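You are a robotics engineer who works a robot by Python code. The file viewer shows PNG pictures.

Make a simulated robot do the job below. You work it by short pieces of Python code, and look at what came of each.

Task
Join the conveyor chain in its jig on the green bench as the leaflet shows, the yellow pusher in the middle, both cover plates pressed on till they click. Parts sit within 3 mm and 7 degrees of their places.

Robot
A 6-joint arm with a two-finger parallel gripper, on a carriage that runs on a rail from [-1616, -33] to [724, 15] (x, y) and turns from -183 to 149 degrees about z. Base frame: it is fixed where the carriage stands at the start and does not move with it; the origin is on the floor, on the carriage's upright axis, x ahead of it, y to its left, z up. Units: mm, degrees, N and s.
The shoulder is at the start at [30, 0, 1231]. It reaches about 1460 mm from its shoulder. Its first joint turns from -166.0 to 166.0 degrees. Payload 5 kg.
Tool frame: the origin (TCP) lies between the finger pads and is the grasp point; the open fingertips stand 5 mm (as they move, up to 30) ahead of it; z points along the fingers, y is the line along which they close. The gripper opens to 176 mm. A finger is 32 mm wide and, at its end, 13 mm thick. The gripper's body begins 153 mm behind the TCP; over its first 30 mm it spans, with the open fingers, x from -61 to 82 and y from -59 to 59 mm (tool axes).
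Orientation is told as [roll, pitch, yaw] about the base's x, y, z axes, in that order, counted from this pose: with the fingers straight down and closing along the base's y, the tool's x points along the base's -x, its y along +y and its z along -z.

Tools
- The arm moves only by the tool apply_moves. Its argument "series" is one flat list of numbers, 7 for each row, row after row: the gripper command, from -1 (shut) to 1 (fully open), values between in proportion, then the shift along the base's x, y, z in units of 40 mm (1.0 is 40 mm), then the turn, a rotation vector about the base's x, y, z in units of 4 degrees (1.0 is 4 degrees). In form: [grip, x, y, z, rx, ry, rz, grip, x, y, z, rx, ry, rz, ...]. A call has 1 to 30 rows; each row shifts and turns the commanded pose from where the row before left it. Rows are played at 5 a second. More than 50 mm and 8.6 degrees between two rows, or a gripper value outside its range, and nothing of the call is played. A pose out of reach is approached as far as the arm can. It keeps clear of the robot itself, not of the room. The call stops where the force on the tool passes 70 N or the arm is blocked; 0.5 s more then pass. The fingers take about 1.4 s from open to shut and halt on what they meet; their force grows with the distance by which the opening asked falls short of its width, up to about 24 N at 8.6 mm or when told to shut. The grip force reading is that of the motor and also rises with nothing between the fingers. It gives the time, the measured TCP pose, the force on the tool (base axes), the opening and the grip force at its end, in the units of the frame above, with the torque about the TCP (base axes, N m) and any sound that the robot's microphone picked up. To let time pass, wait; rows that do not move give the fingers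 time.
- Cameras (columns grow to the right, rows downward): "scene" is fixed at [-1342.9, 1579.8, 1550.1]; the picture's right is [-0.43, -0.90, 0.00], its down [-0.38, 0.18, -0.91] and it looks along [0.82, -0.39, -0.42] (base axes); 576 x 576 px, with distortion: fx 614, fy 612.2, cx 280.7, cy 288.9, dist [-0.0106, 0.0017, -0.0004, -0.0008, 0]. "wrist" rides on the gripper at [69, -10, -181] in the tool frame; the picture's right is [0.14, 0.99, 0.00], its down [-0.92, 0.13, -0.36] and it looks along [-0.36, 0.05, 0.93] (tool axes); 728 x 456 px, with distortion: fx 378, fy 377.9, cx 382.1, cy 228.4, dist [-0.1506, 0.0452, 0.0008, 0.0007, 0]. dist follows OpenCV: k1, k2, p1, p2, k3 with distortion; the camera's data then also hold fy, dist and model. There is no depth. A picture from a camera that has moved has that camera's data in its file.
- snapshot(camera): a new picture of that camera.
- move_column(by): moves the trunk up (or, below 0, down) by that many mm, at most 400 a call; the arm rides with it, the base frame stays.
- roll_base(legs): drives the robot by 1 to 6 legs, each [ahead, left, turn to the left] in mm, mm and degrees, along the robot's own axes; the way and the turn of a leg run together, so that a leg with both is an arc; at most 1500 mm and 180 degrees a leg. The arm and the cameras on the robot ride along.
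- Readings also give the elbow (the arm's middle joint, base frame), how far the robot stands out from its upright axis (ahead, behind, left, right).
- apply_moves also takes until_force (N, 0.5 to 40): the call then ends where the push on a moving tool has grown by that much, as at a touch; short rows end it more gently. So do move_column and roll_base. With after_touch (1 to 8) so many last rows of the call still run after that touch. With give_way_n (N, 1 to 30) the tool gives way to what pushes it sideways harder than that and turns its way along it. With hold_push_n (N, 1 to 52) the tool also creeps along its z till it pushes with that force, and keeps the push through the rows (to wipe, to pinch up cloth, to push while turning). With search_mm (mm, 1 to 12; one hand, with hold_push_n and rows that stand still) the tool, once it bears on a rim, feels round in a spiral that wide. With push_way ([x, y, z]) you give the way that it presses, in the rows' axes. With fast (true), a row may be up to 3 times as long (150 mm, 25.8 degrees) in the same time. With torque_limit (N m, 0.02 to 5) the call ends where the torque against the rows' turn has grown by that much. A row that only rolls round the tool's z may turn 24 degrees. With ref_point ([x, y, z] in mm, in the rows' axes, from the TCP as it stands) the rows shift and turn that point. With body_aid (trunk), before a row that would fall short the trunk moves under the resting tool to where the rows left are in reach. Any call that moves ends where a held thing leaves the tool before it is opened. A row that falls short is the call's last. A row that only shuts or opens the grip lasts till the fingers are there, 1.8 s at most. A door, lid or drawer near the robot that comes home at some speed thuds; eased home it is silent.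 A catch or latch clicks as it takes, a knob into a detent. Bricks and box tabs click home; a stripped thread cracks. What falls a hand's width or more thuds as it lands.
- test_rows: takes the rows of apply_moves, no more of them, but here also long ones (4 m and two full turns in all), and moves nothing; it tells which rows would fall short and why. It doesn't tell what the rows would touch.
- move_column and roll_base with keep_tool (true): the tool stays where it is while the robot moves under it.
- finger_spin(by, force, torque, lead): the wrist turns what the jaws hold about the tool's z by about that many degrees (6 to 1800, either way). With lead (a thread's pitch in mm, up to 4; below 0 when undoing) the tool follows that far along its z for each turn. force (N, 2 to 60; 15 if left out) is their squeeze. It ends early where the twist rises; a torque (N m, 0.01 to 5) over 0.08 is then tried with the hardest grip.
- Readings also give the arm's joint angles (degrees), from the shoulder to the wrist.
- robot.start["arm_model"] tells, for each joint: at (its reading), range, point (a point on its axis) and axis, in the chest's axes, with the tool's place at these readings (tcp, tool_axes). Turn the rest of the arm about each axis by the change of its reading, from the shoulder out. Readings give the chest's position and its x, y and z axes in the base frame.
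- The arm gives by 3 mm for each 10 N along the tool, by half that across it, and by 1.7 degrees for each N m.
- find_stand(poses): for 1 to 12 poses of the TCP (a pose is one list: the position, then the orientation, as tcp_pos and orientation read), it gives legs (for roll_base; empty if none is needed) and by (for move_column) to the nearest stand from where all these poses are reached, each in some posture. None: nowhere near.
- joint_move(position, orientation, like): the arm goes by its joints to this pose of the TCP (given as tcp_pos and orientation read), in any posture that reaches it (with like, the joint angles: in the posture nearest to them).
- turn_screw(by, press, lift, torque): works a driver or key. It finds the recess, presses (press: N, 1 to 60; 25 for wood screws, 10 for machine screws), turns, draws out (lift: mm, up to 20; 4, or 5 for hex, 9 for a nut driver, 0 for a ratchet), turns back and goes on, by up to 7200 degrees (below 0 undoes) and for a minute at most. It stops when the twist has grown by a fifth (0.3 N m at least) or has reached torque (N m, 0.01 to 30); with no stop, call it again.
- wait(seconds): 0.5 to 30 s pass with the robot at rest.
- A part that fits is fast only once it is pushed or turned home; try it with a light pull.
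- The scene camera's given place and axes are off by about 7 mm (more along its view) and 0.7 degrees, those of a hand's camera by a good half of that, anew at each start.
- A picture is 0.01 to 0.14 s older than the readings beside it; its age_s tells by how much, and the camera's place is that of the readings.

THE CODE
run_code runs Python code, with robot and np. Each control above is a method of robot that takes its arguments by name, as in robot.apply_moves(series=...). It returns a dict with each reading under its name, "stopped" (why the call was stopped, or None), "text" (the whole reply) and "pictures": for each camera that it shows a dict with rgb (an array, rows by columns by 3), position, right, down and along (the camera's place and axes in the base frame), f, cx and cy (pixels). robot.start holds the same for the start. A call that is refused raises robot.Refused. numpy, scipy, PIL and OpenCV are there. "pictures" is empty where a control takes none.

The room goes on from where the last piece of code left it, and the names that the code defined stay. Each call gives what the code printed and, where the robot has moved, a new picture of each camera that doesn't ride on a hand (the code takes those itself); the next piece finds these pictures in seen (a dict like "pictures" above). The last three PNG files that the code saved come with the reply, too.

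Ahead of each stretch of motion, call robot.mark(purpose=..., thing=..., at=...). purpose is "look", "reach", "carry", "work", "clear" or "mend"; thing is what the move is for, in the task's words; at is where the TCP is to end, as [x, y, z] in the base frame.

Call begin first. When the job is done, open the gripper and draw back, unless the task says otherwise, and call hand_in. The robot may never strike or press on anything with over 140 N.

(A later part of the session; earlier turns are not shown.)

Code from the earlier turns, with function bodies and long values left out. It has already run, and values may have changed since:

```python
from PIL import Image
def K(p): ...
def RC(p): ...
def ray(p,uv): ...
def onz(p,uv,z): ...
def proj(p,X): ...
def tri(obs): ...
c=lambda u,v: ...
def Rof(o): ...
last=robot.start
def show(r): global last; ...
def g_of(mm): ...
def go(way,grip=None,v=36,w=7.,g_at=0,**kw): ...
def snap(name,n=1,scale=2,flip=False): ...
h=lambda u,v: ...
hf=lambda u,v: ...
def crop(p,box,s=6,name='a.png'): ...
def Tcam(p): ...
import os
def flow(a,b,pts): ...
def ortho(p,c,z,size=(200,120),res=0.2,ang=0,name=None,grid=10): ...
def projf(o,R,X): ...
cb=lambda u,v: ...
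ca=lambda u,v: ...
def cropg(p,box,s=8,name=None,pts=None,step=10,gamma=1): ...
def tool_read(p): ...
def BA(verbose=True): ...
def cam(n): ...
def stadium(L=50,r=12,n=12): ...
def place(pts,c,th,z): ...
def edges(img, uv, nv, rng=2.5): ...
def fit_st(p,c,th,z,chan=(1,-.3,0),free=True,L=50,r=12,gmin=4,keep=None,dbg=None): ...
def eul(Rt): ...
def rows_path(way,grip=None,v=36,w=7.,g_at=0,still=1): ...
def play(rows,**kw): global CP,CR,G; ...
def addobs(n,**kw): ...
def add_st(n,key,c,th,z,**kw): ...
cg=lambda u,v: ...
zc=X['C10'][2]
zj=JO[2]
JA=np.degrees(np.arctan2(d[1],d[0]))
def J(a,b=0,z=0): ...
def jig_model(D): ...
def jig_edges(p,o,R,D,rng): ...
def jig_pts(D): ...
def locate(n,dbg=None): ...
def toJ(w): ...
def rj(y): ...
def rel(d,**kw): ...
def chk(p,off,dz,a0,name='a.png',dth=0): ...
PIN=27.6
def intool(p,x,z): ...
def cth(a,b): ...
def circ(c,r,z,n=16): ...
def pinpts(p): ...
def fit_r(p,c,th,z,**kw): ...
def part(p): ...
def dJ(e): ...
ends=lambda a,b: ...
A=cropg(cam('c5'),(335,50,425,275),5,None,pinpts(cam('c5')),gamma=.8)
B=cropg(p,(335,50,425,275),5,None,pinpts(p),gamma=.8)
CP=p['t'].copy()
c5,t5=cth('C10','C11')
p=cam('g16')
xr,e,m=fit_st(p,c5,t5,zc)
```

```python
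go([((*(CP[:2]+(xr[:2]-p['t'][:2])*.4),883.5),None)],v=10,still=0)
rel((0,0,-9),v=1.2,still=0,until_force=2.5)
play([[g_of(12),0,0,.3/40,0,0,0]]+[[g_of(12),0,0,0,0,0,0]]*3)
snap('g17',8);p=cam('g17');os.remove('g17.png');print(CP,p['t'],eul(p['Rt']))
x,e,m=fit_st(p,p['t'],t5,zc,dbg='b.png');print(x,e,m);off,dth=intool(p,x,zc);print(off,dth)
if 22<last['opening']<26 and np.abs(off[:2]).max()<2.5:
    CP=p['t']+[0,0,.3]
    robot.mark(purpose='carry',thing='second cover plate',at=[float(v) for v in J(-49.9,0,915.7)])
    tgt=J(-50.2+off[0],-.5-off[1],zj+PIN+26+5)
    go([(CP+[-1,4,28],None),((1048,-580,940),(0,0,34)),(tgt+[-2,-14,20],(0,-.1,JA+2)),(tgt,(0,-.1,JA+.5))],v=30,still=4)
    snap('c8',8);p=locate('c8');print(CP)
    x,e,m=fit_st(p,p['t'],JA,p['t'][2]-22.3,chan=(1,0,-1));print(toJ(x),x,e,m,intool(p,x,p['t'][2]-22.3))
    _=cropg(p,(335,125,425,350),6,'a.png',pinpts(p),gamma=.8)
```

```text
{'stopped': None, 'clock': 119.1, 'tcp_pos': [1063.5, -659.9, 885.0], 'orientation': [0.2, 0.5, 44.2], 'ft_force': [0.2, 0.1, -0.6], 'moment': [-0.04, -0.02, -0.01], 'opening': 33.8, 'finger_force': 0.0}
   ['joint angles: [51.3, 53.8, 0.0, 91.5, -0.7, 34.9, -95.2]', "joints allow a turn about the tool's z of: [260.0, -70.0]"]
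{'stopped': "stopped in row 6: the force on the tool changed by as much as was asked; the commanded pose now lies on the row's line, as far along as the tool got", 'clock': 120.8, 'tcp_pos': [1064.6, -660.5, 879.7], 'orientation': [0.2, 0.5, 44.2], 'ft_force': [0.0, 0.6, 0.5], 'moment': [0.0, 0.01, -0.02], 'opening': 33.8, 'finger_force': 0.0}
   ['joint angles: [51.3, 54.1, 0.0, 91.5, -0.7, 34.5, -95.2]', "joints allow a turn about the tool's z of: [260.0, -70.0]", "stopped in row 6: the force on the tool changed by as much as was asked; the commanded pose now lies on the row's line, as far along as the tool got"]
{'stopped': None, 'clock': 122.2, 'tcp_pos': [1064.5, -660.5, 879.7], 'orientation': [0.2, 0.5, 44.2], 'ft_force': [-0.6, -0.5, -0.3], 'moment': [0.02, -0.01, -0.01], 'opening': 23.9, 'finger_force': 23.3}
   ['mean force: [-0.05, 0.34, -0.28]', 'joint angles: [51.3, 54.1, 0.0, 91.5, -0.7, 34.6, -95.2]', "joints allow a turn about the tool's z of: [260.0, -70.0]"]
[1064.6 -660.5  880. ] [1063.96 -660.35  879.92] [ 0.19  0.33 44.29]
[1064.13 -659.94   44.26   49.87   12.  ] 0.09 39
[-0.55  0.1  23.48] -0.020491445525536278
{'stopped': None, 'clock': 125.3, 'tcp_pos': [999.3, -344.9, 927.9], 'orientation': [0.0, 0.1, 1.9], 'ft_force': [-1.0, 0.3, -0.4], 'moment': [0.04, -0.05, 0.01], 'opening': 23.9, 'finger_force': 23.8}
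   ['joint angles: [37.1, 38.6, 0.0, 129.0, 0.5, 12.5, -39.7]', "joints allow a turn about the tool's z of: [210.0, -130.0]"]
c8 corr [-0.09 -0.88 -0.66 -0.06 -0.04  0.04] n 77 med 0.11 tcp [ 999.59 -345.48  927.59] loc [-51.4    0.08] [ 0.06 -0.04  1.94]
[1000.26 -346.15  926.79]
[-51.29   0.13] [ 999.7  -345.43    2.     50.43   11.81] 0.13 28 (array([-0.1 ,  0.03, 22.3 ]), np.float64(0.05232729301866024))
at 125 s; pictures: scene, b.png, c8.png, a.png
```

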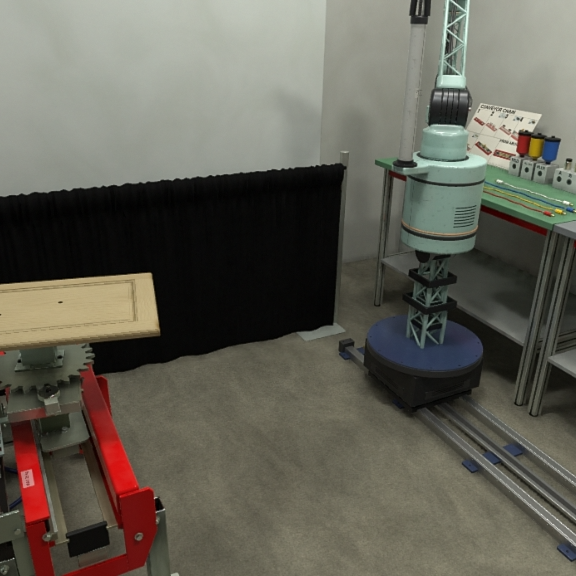

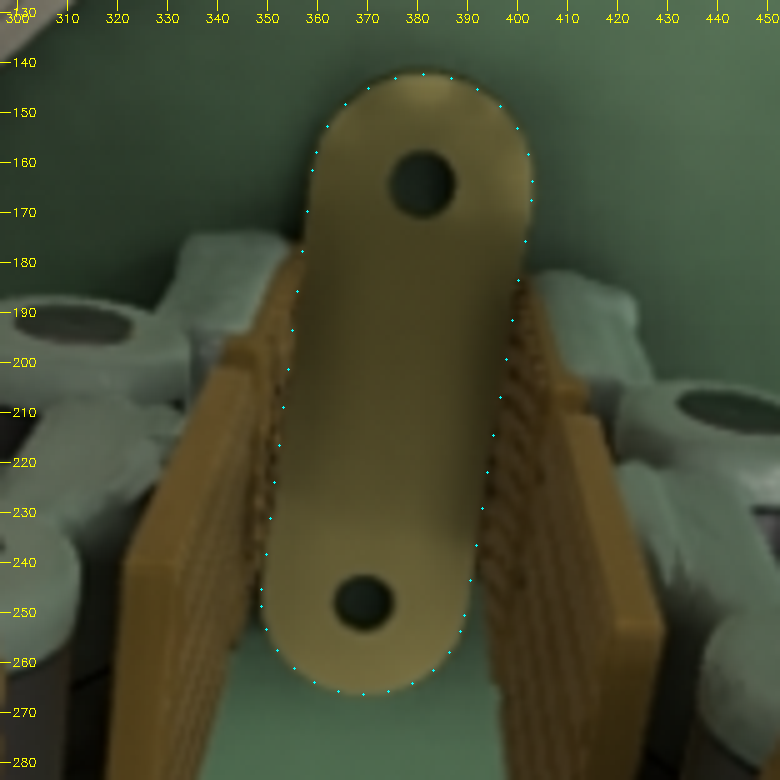

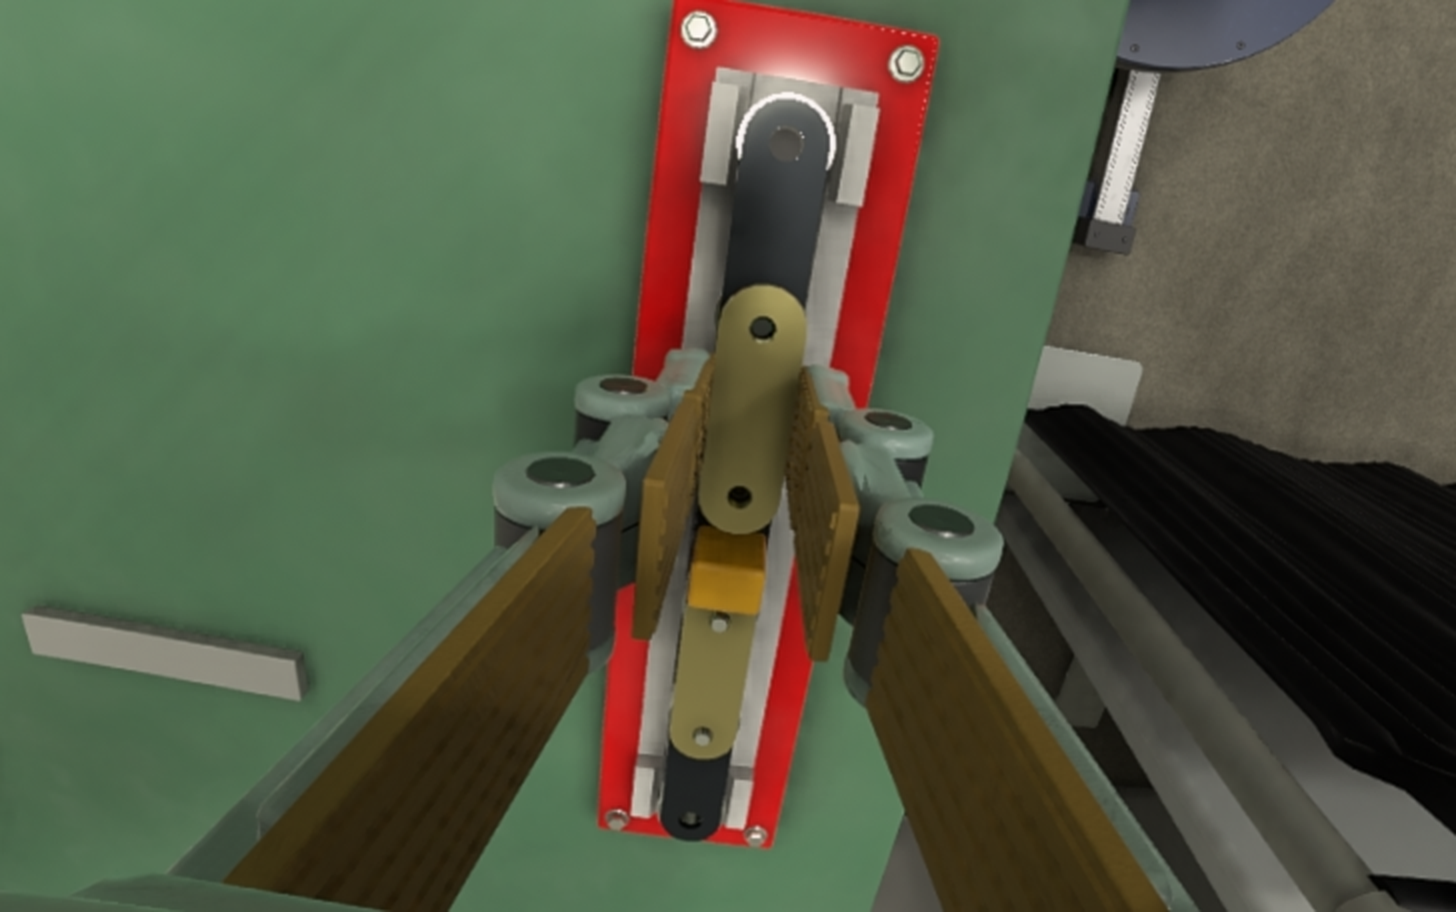

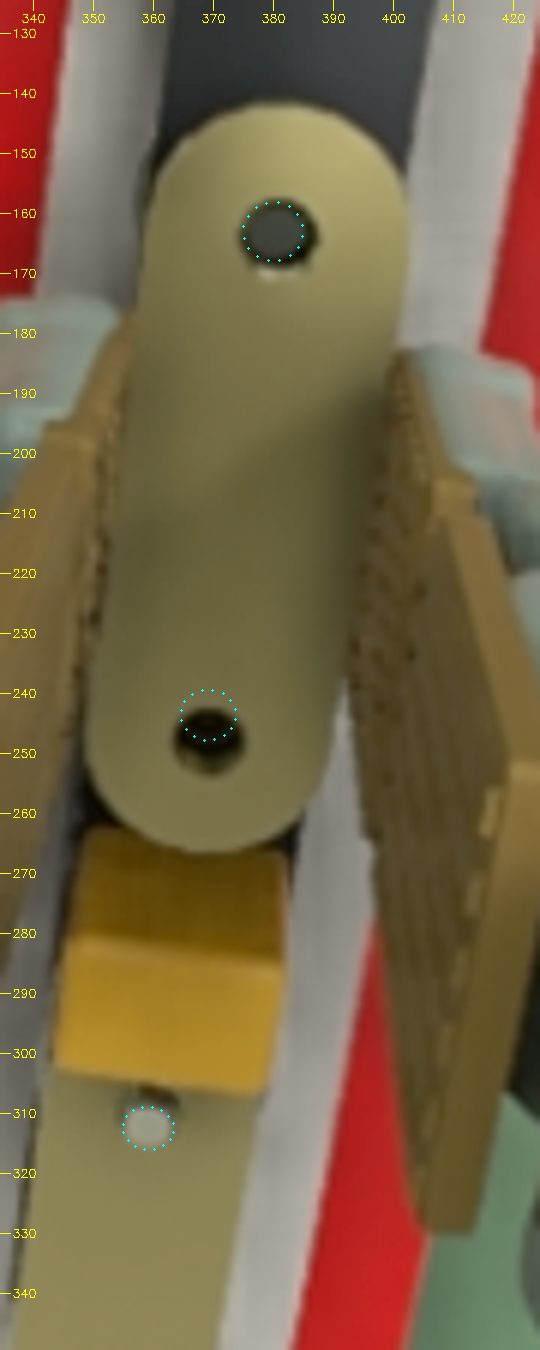

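```python
OT=np.array([-.22,.07,22.6]);goal=np.array([-49.9,-.05])
go([(CP+[1.0,.2,-4],None)],v=2.5,still=3)
snap('c9',8);p=locate('c9');os.remove('c9.png');print(CP,part(p),'bottom over tips',p['t'][2]-26.4-zj-PIN)
if np.linalg.norm(goal-part(p))<.7:
    robot.mark(purpose='work',thing='second cover plate',at=[float(v) for v in J(-49.9,0,915.7)])
    rel((0,0,-11),v=1,still=0,until_force=6)
    snap('c10',8);p=locate('c10');os.remove('c10.png');print(CP,part(p),'bottom over tips',p['t'][2]-26.4-zj-PIN)
_=cropg(p,(335,125,425,350),6,'a.png',pinpts(p),gamma=.8)
```

```text
{'stopped': None, 'clock': 126.4, 'tcp_pos': [1000.4, -345.0, 920.9], 'orientation': [0.0, 0.2, 1.9], 'ft_force': [-0.3, -0.9, -0.3], 'moment': [-0.02, 0.06, 0.02], 'opening': 23.9, 'finger_force': 23.5}
   ['joint angles: [37.0, 39.2, 0.0, 128.9, 0.3, 12.0, -39.5]', "joints allow a turn about the tool's z of: [210.0, -130.0]"]
c9 corr [-0.31 -0.64  0.17 -0.04 -0.08 -0.01] n 78 med 0.1 tcp [1000.82 -345.02  921.65] loc [-50.15   0.51] [ 0.08 -0.04  2.01]
[1001.26 -345.95  922.79] [-49.92   0.61] bottom over tips -0.5367841431910634
{'stopped': "stopped in row 9: the force on the tool changed by as much as was asked; the commanded pose now lies on the row's line, as far along as the tool got", 'clock': 128.8, 'tcp_pos': [1001.8, -343.6, 916.5], 'orientation': [0.0, 0.2, 1.9], 'ft_force': [0.2, -1.4, -1.9], 'moment': [-0.03, 0.05, -0.06], 'opening': 23.9, 'finger_force': 23.3}
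   ['joint angles: [37.0, 39.7, 0.0, 128.8, 0.0, 11.6, -39.1]', "joints allow a turn about the tool's z of: [210.0, -130.0]", 'heard: snap', "stopped in row 9: the force on the tool changed by as much as was asked; the commanded pose now lies on the row's line, as far along as the tool got"]
c10 corr [-0.09 -0.58 -0.23 -0.04 -0.09  0.1 ] n 77 med 0.11 tcp [1001.53 -345.17  916.28] loc [-49.45   0.35] [0.04 0.08 1.93]
[1001.8 -343.6  916.5] [-49.26   0.43] bottom over tips -5.907755708904439
at 129 s; pictures: scene, a.png
```

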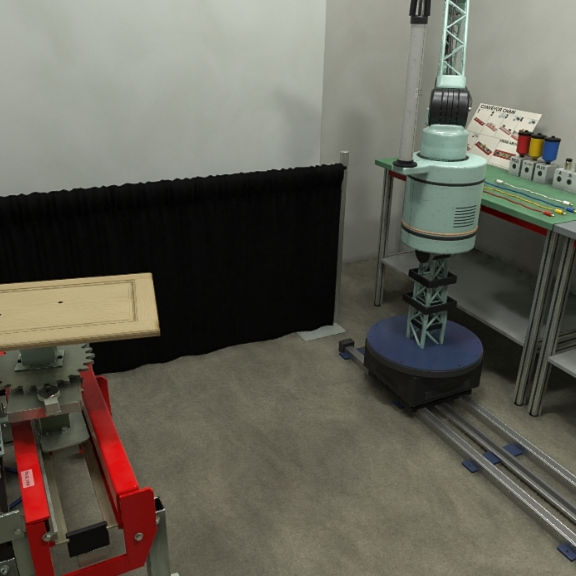

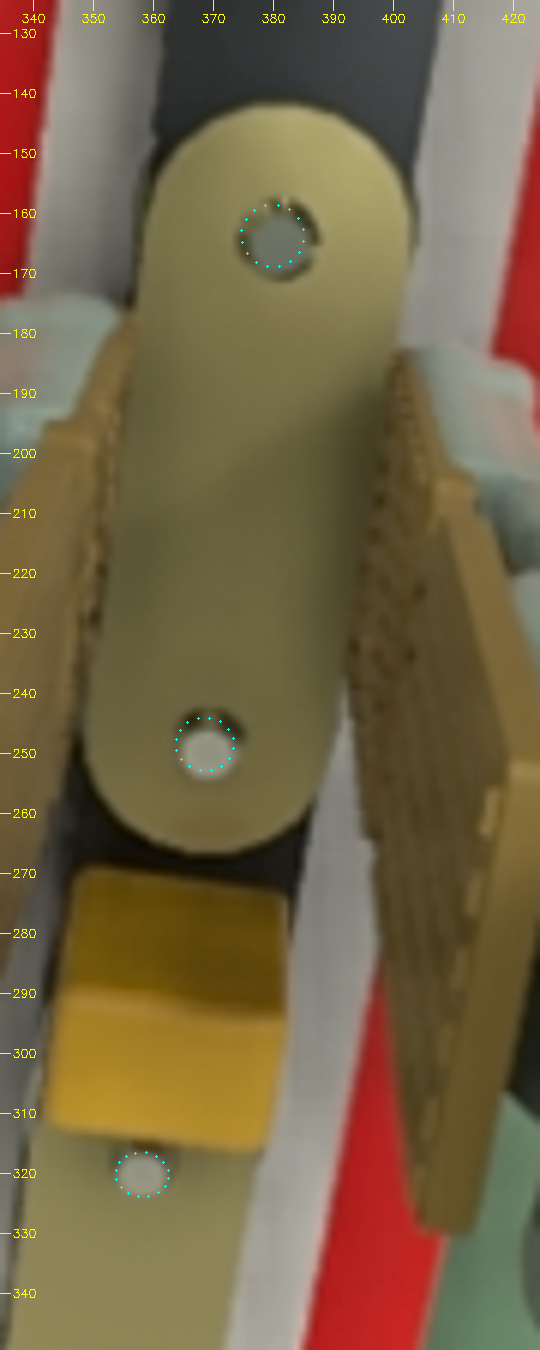

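```python
rel((0,0,2.),v=2.5,still=4)
snap('c11',8);p=locate('c11');os.remove('c11.png')
A=cropg(cam('c10'),(335,125,425,350),5,None,pinpts(cam('c10')),gamma=.8);B=cropg(p,(335,125,425,350),5,None,pinpts(p),gamma=.8)
rel((0,0,-9),v=1.2,still=0,until_force=14)
snap('c12',8);p=locate('c12');os.remove('c12.png');print(CP,part(p),'bottom over tips',p['t'][2]-26.4-zj-PIN)
C=cropg(p,(335,125,425,350),5,None,pinpts(p),gamma=.8)
Image.fromarray(np.hstack([A,B,C])).save('a.png')
```

```text
{'stopped': None, 'clock': 129.3, 'tcp_pos': [1001.8, -343.5, 917.1], 'orientation': [0.2, 0.4, 1.6], 'ft_force': [-3.4, -1.0, -3.7], 'moment': [-0.08, 0.31, -0.05], 'opening': 23.9, 'finger_force': 23.4}
   ['joint angles: [36.8, 39.7, 0.0, 128.7, -0.9, 11.9, -37.9]', "joints allow a turn about the tool's z of: [210.0, -130.0]"]
c11 corr [-0.06 -0.68 -0.18 -0.04 -0.11  0.04] n 78 med 0.12 tcp [1001.96 -345.01  917.03] loc [-49.01   0.5 ] [-0.07  0.23  1.8 ]
{'stopped': "stopped in row 9: the force on the tool changed by as much as was asked; the commanded pose now lies on the row's line, as far along as the tool got", 'clock': 131.6, 'tcp_pos': [1002.3, -344.9, 916.9], 'orientation': [0.3, 0.3, 1.9], 'ft_force': [0.0, -0.3, 0.1], 'moment': [0.01, 0.0, -0.01], 'opening': 23.9, 'finger_force': 23.5}
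   ['joint angles: [37.0, 39.8, 0.0, 128.6, 0.3, 12.1, -39.3]', "joints allow a turn about the tool's z of: [210.0, -130.0]", "stopped in row 9: the force on the tool changed by as much as was asked; the commanded pose now lies on the row's line, as far along as the tool got"]
c12 corr [-0.13 -0.62 -0.61 -0.05 -0.02  0.03] n 78 med 0.11 tcp [1001.79 -345.43  915.9 ] loc [-49.19   0.08] [0.24 0.19 1.88]
[1002.3 -344.9  916.9] [-49.05   0.25] bottom over tips -6.283254698508905
at 132 s; pictures: scene, a.png
```

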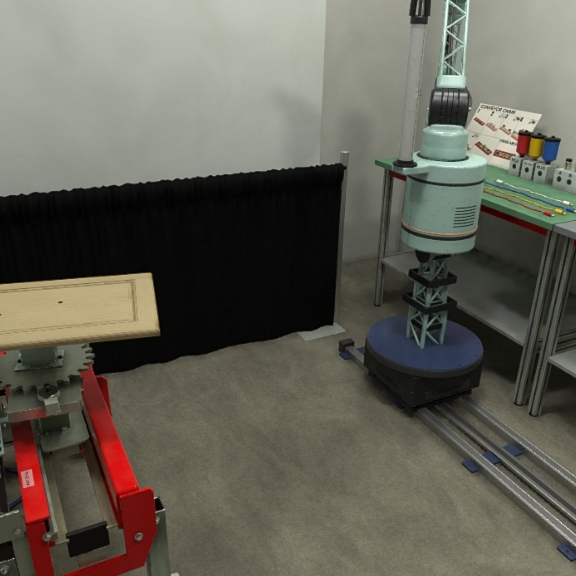

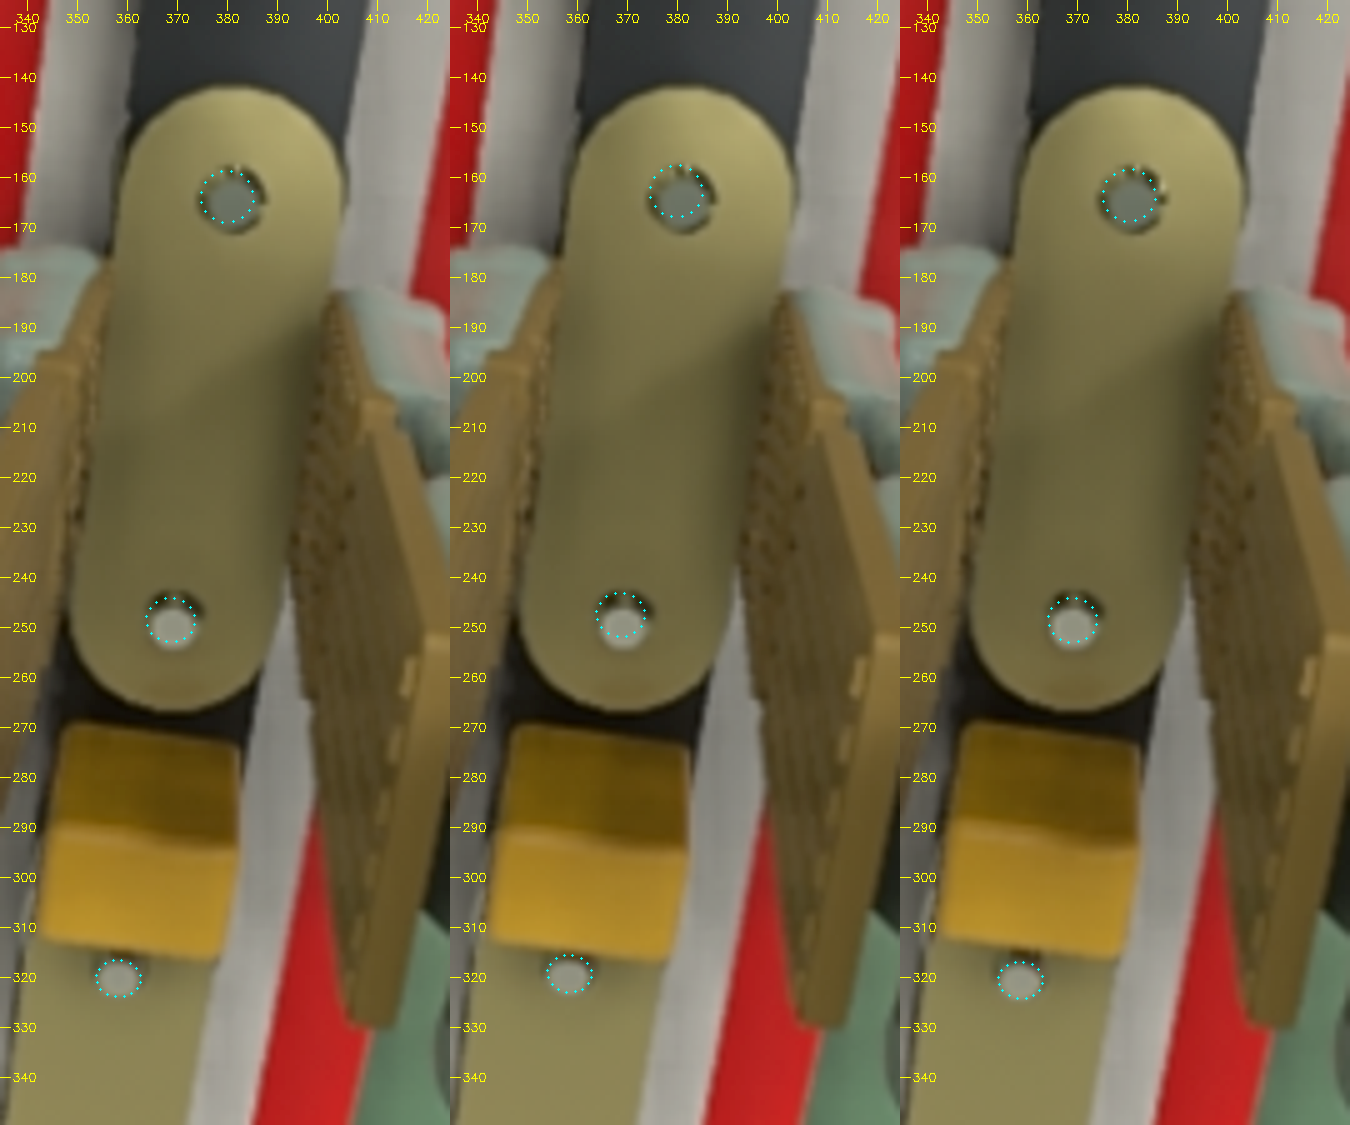

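```python
CP=p['t'].copy()
robot.mark(purpose='clear',thing='conveyor chain',at=[1045,-344,1020])
play([[g_of(40),0,0,0,0,0,0]])
go([(CP+[0,0,45],None),((1045,-344,1020),None)],1.0,g_at=1,v=25,still=2)
snap('f1',10);p=locate('f1')
pts=np.vstack([proj(p,place(stadium()[0],J(a),JA,zj+z)) for a,z in[(-100,20.3),(100,20.3),(-50,25),(50,25)]]+[pinpts(p)])
_=cropg(p,(290,10,470,360),4,'a.png',pts)
for a in(-50,50): x,e,m=fit_st(p,J(a),JA,zj+25,chan=(1,0,-1),free=False);print('cover',toJ(x),x[2]-JA,e,m)
for a in(-100,100): x,e,m=fit_r(p,J(a),JA,zj+20.3,free=False,keep=lambda q,n:q[:,0]*np.sign(a)>-10);print('end link',toJ(x),x[2]-JA,e,m)
```

```text
{'stopped': None, 'clock': 132.3, 'tcp_pos': [1002.2, -344.8, 916.9], 'orientation': [0.3, 0.3, 1.9], 'ft_force': [0.0, -0.3, 0.4], 'moment': [-0.02, 0.0, 0.01], 'opening': 40.0, 'finger_force': 0.0}
   ['mean force: [0.2, 0.03, 0.06]', 'joint angles: [37.0, 39.8, 0.0, 128.6, 0.4, 12.0, -39.4]', "joints allow a turn about the tool's z of: [210.0, -130.0]"]
{'stopped': None, 'clock': 134.0, 'tcp_pos': [1045.1, -342.1, 1021.7], 'orientation': [-0.1, 0.4, 1.8], 'ft_force': [-0.7, -0.6, -0.3], 'moment': [-0.05, -0.01, 0.0], 'opening': 175.9, 'finger_force': 0.0}
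   ['joint angles: [34.2, 31.7, 0.0, 123.0, -0.6, 25.6, -35.7]', "joints allow a turn about the tool's z of: [210.0, -130.0]"]
f1 corr [ 0.34 -0.71 -0.74 -0.07 -0.07  0.07] n 97 med 0.1 tcp [1045.18 -342.83 1020.75] loc [-5.76  1.7 ] [-0.22  0.29  1.87]
cover [-48.84   0.28] 0.5226254296295658 0.21 47
cover [50.77  0.46] 0.08634652707599066 0.09 43
end link [-97.61  -0.08] 2.201435393573959 0.48 22
end link [99.74  0.1 ] 1.516499081968668 0.24 28
at 134 s; pictures: scene, f1.png, a.png
```

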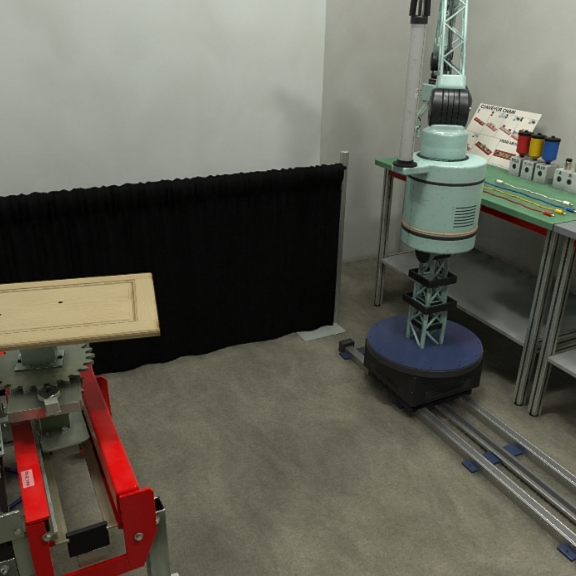

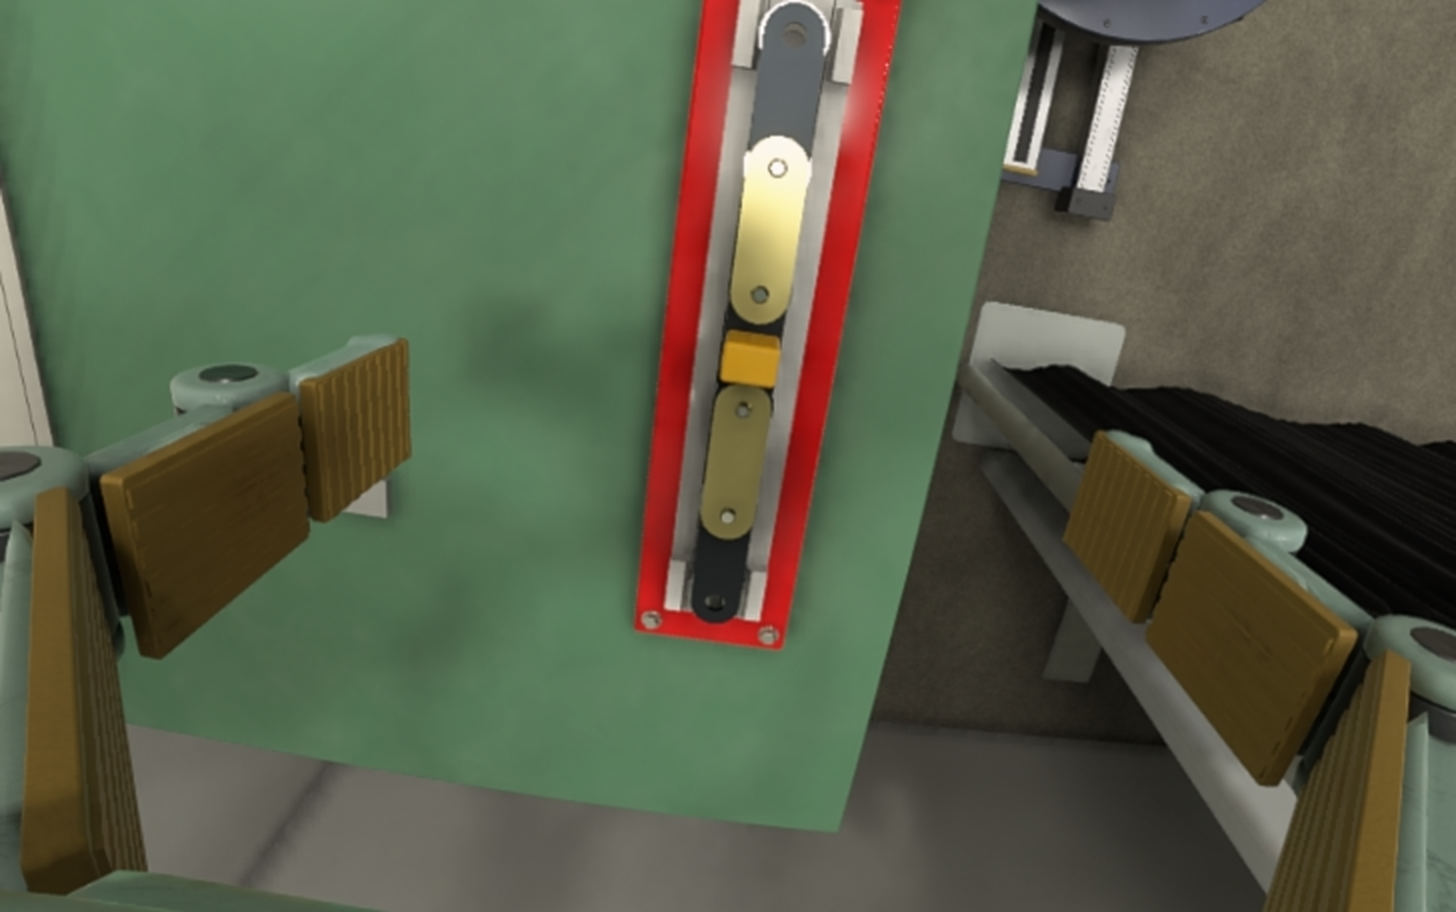

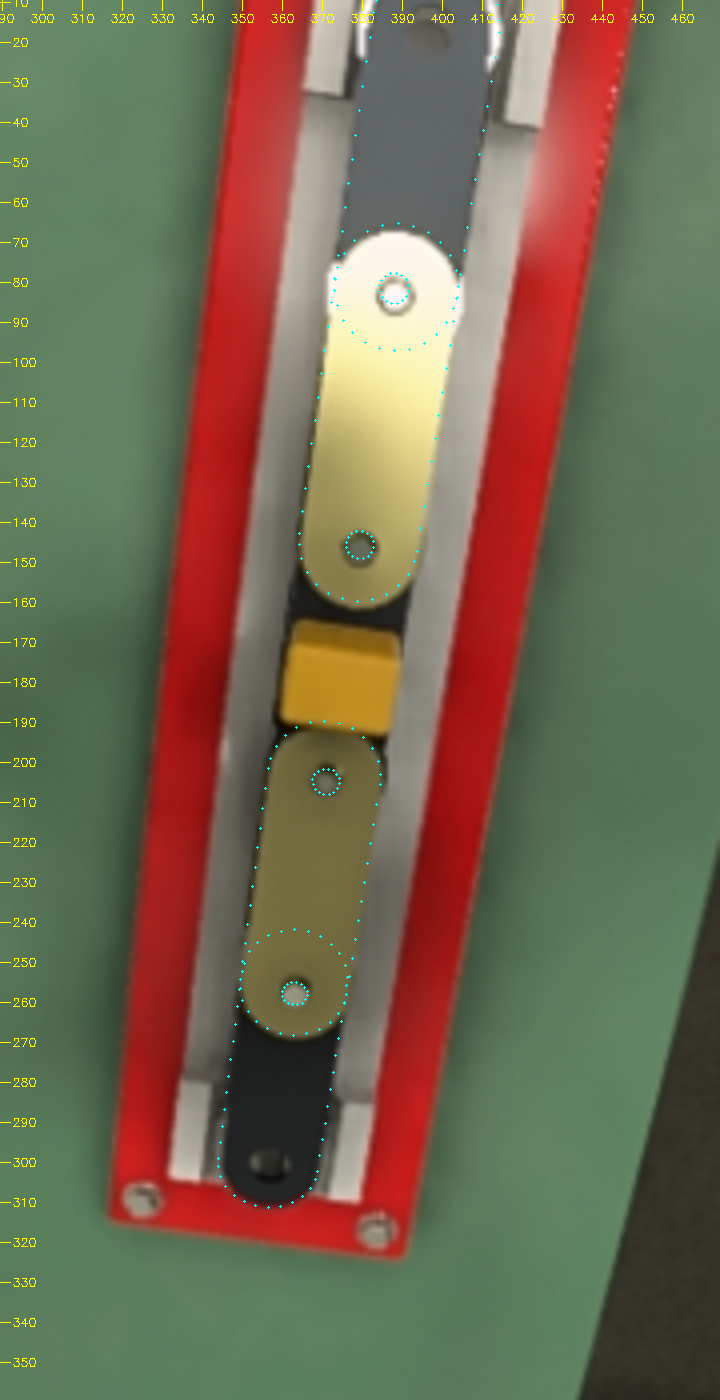

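```python
print([toJ(onz(p,uv,zj+20.3)) for uv in[(397,16.7),(357,300.7)]], toJ(onz(p,(374,182),zj+45.3)))
_=ortho(p,J(-110),zj+20.3,(80,50),0.08,JA,'a.png',grid=5)
```

```text
[array([-123.62,   -1.02]), array([124.79,   0.48])] [0.89 0.04]
at 134 s; pictures: a.png
```

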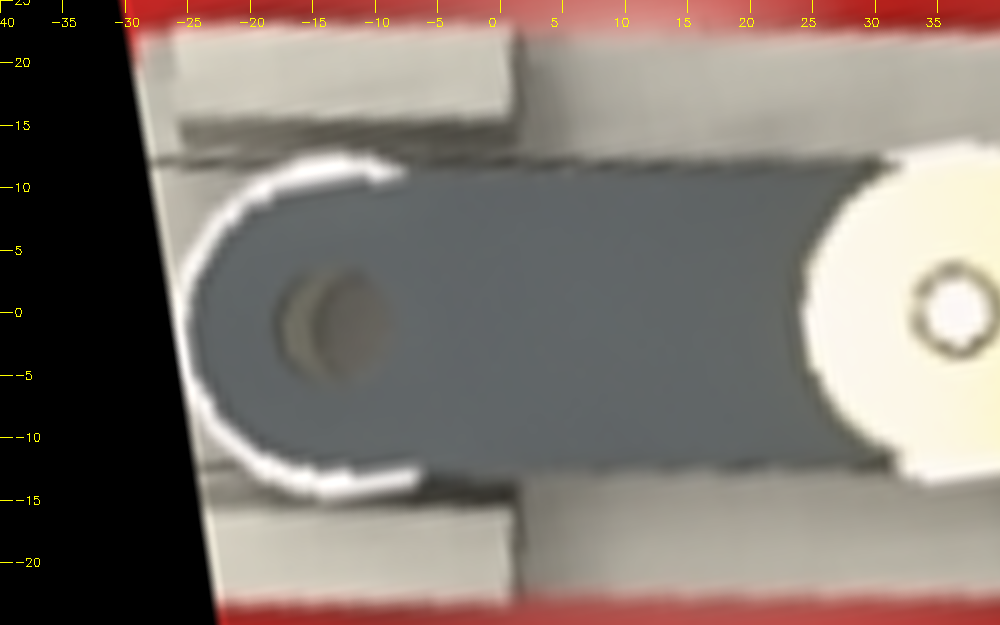

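Request:
hand_in()

```text
Handed in.
```

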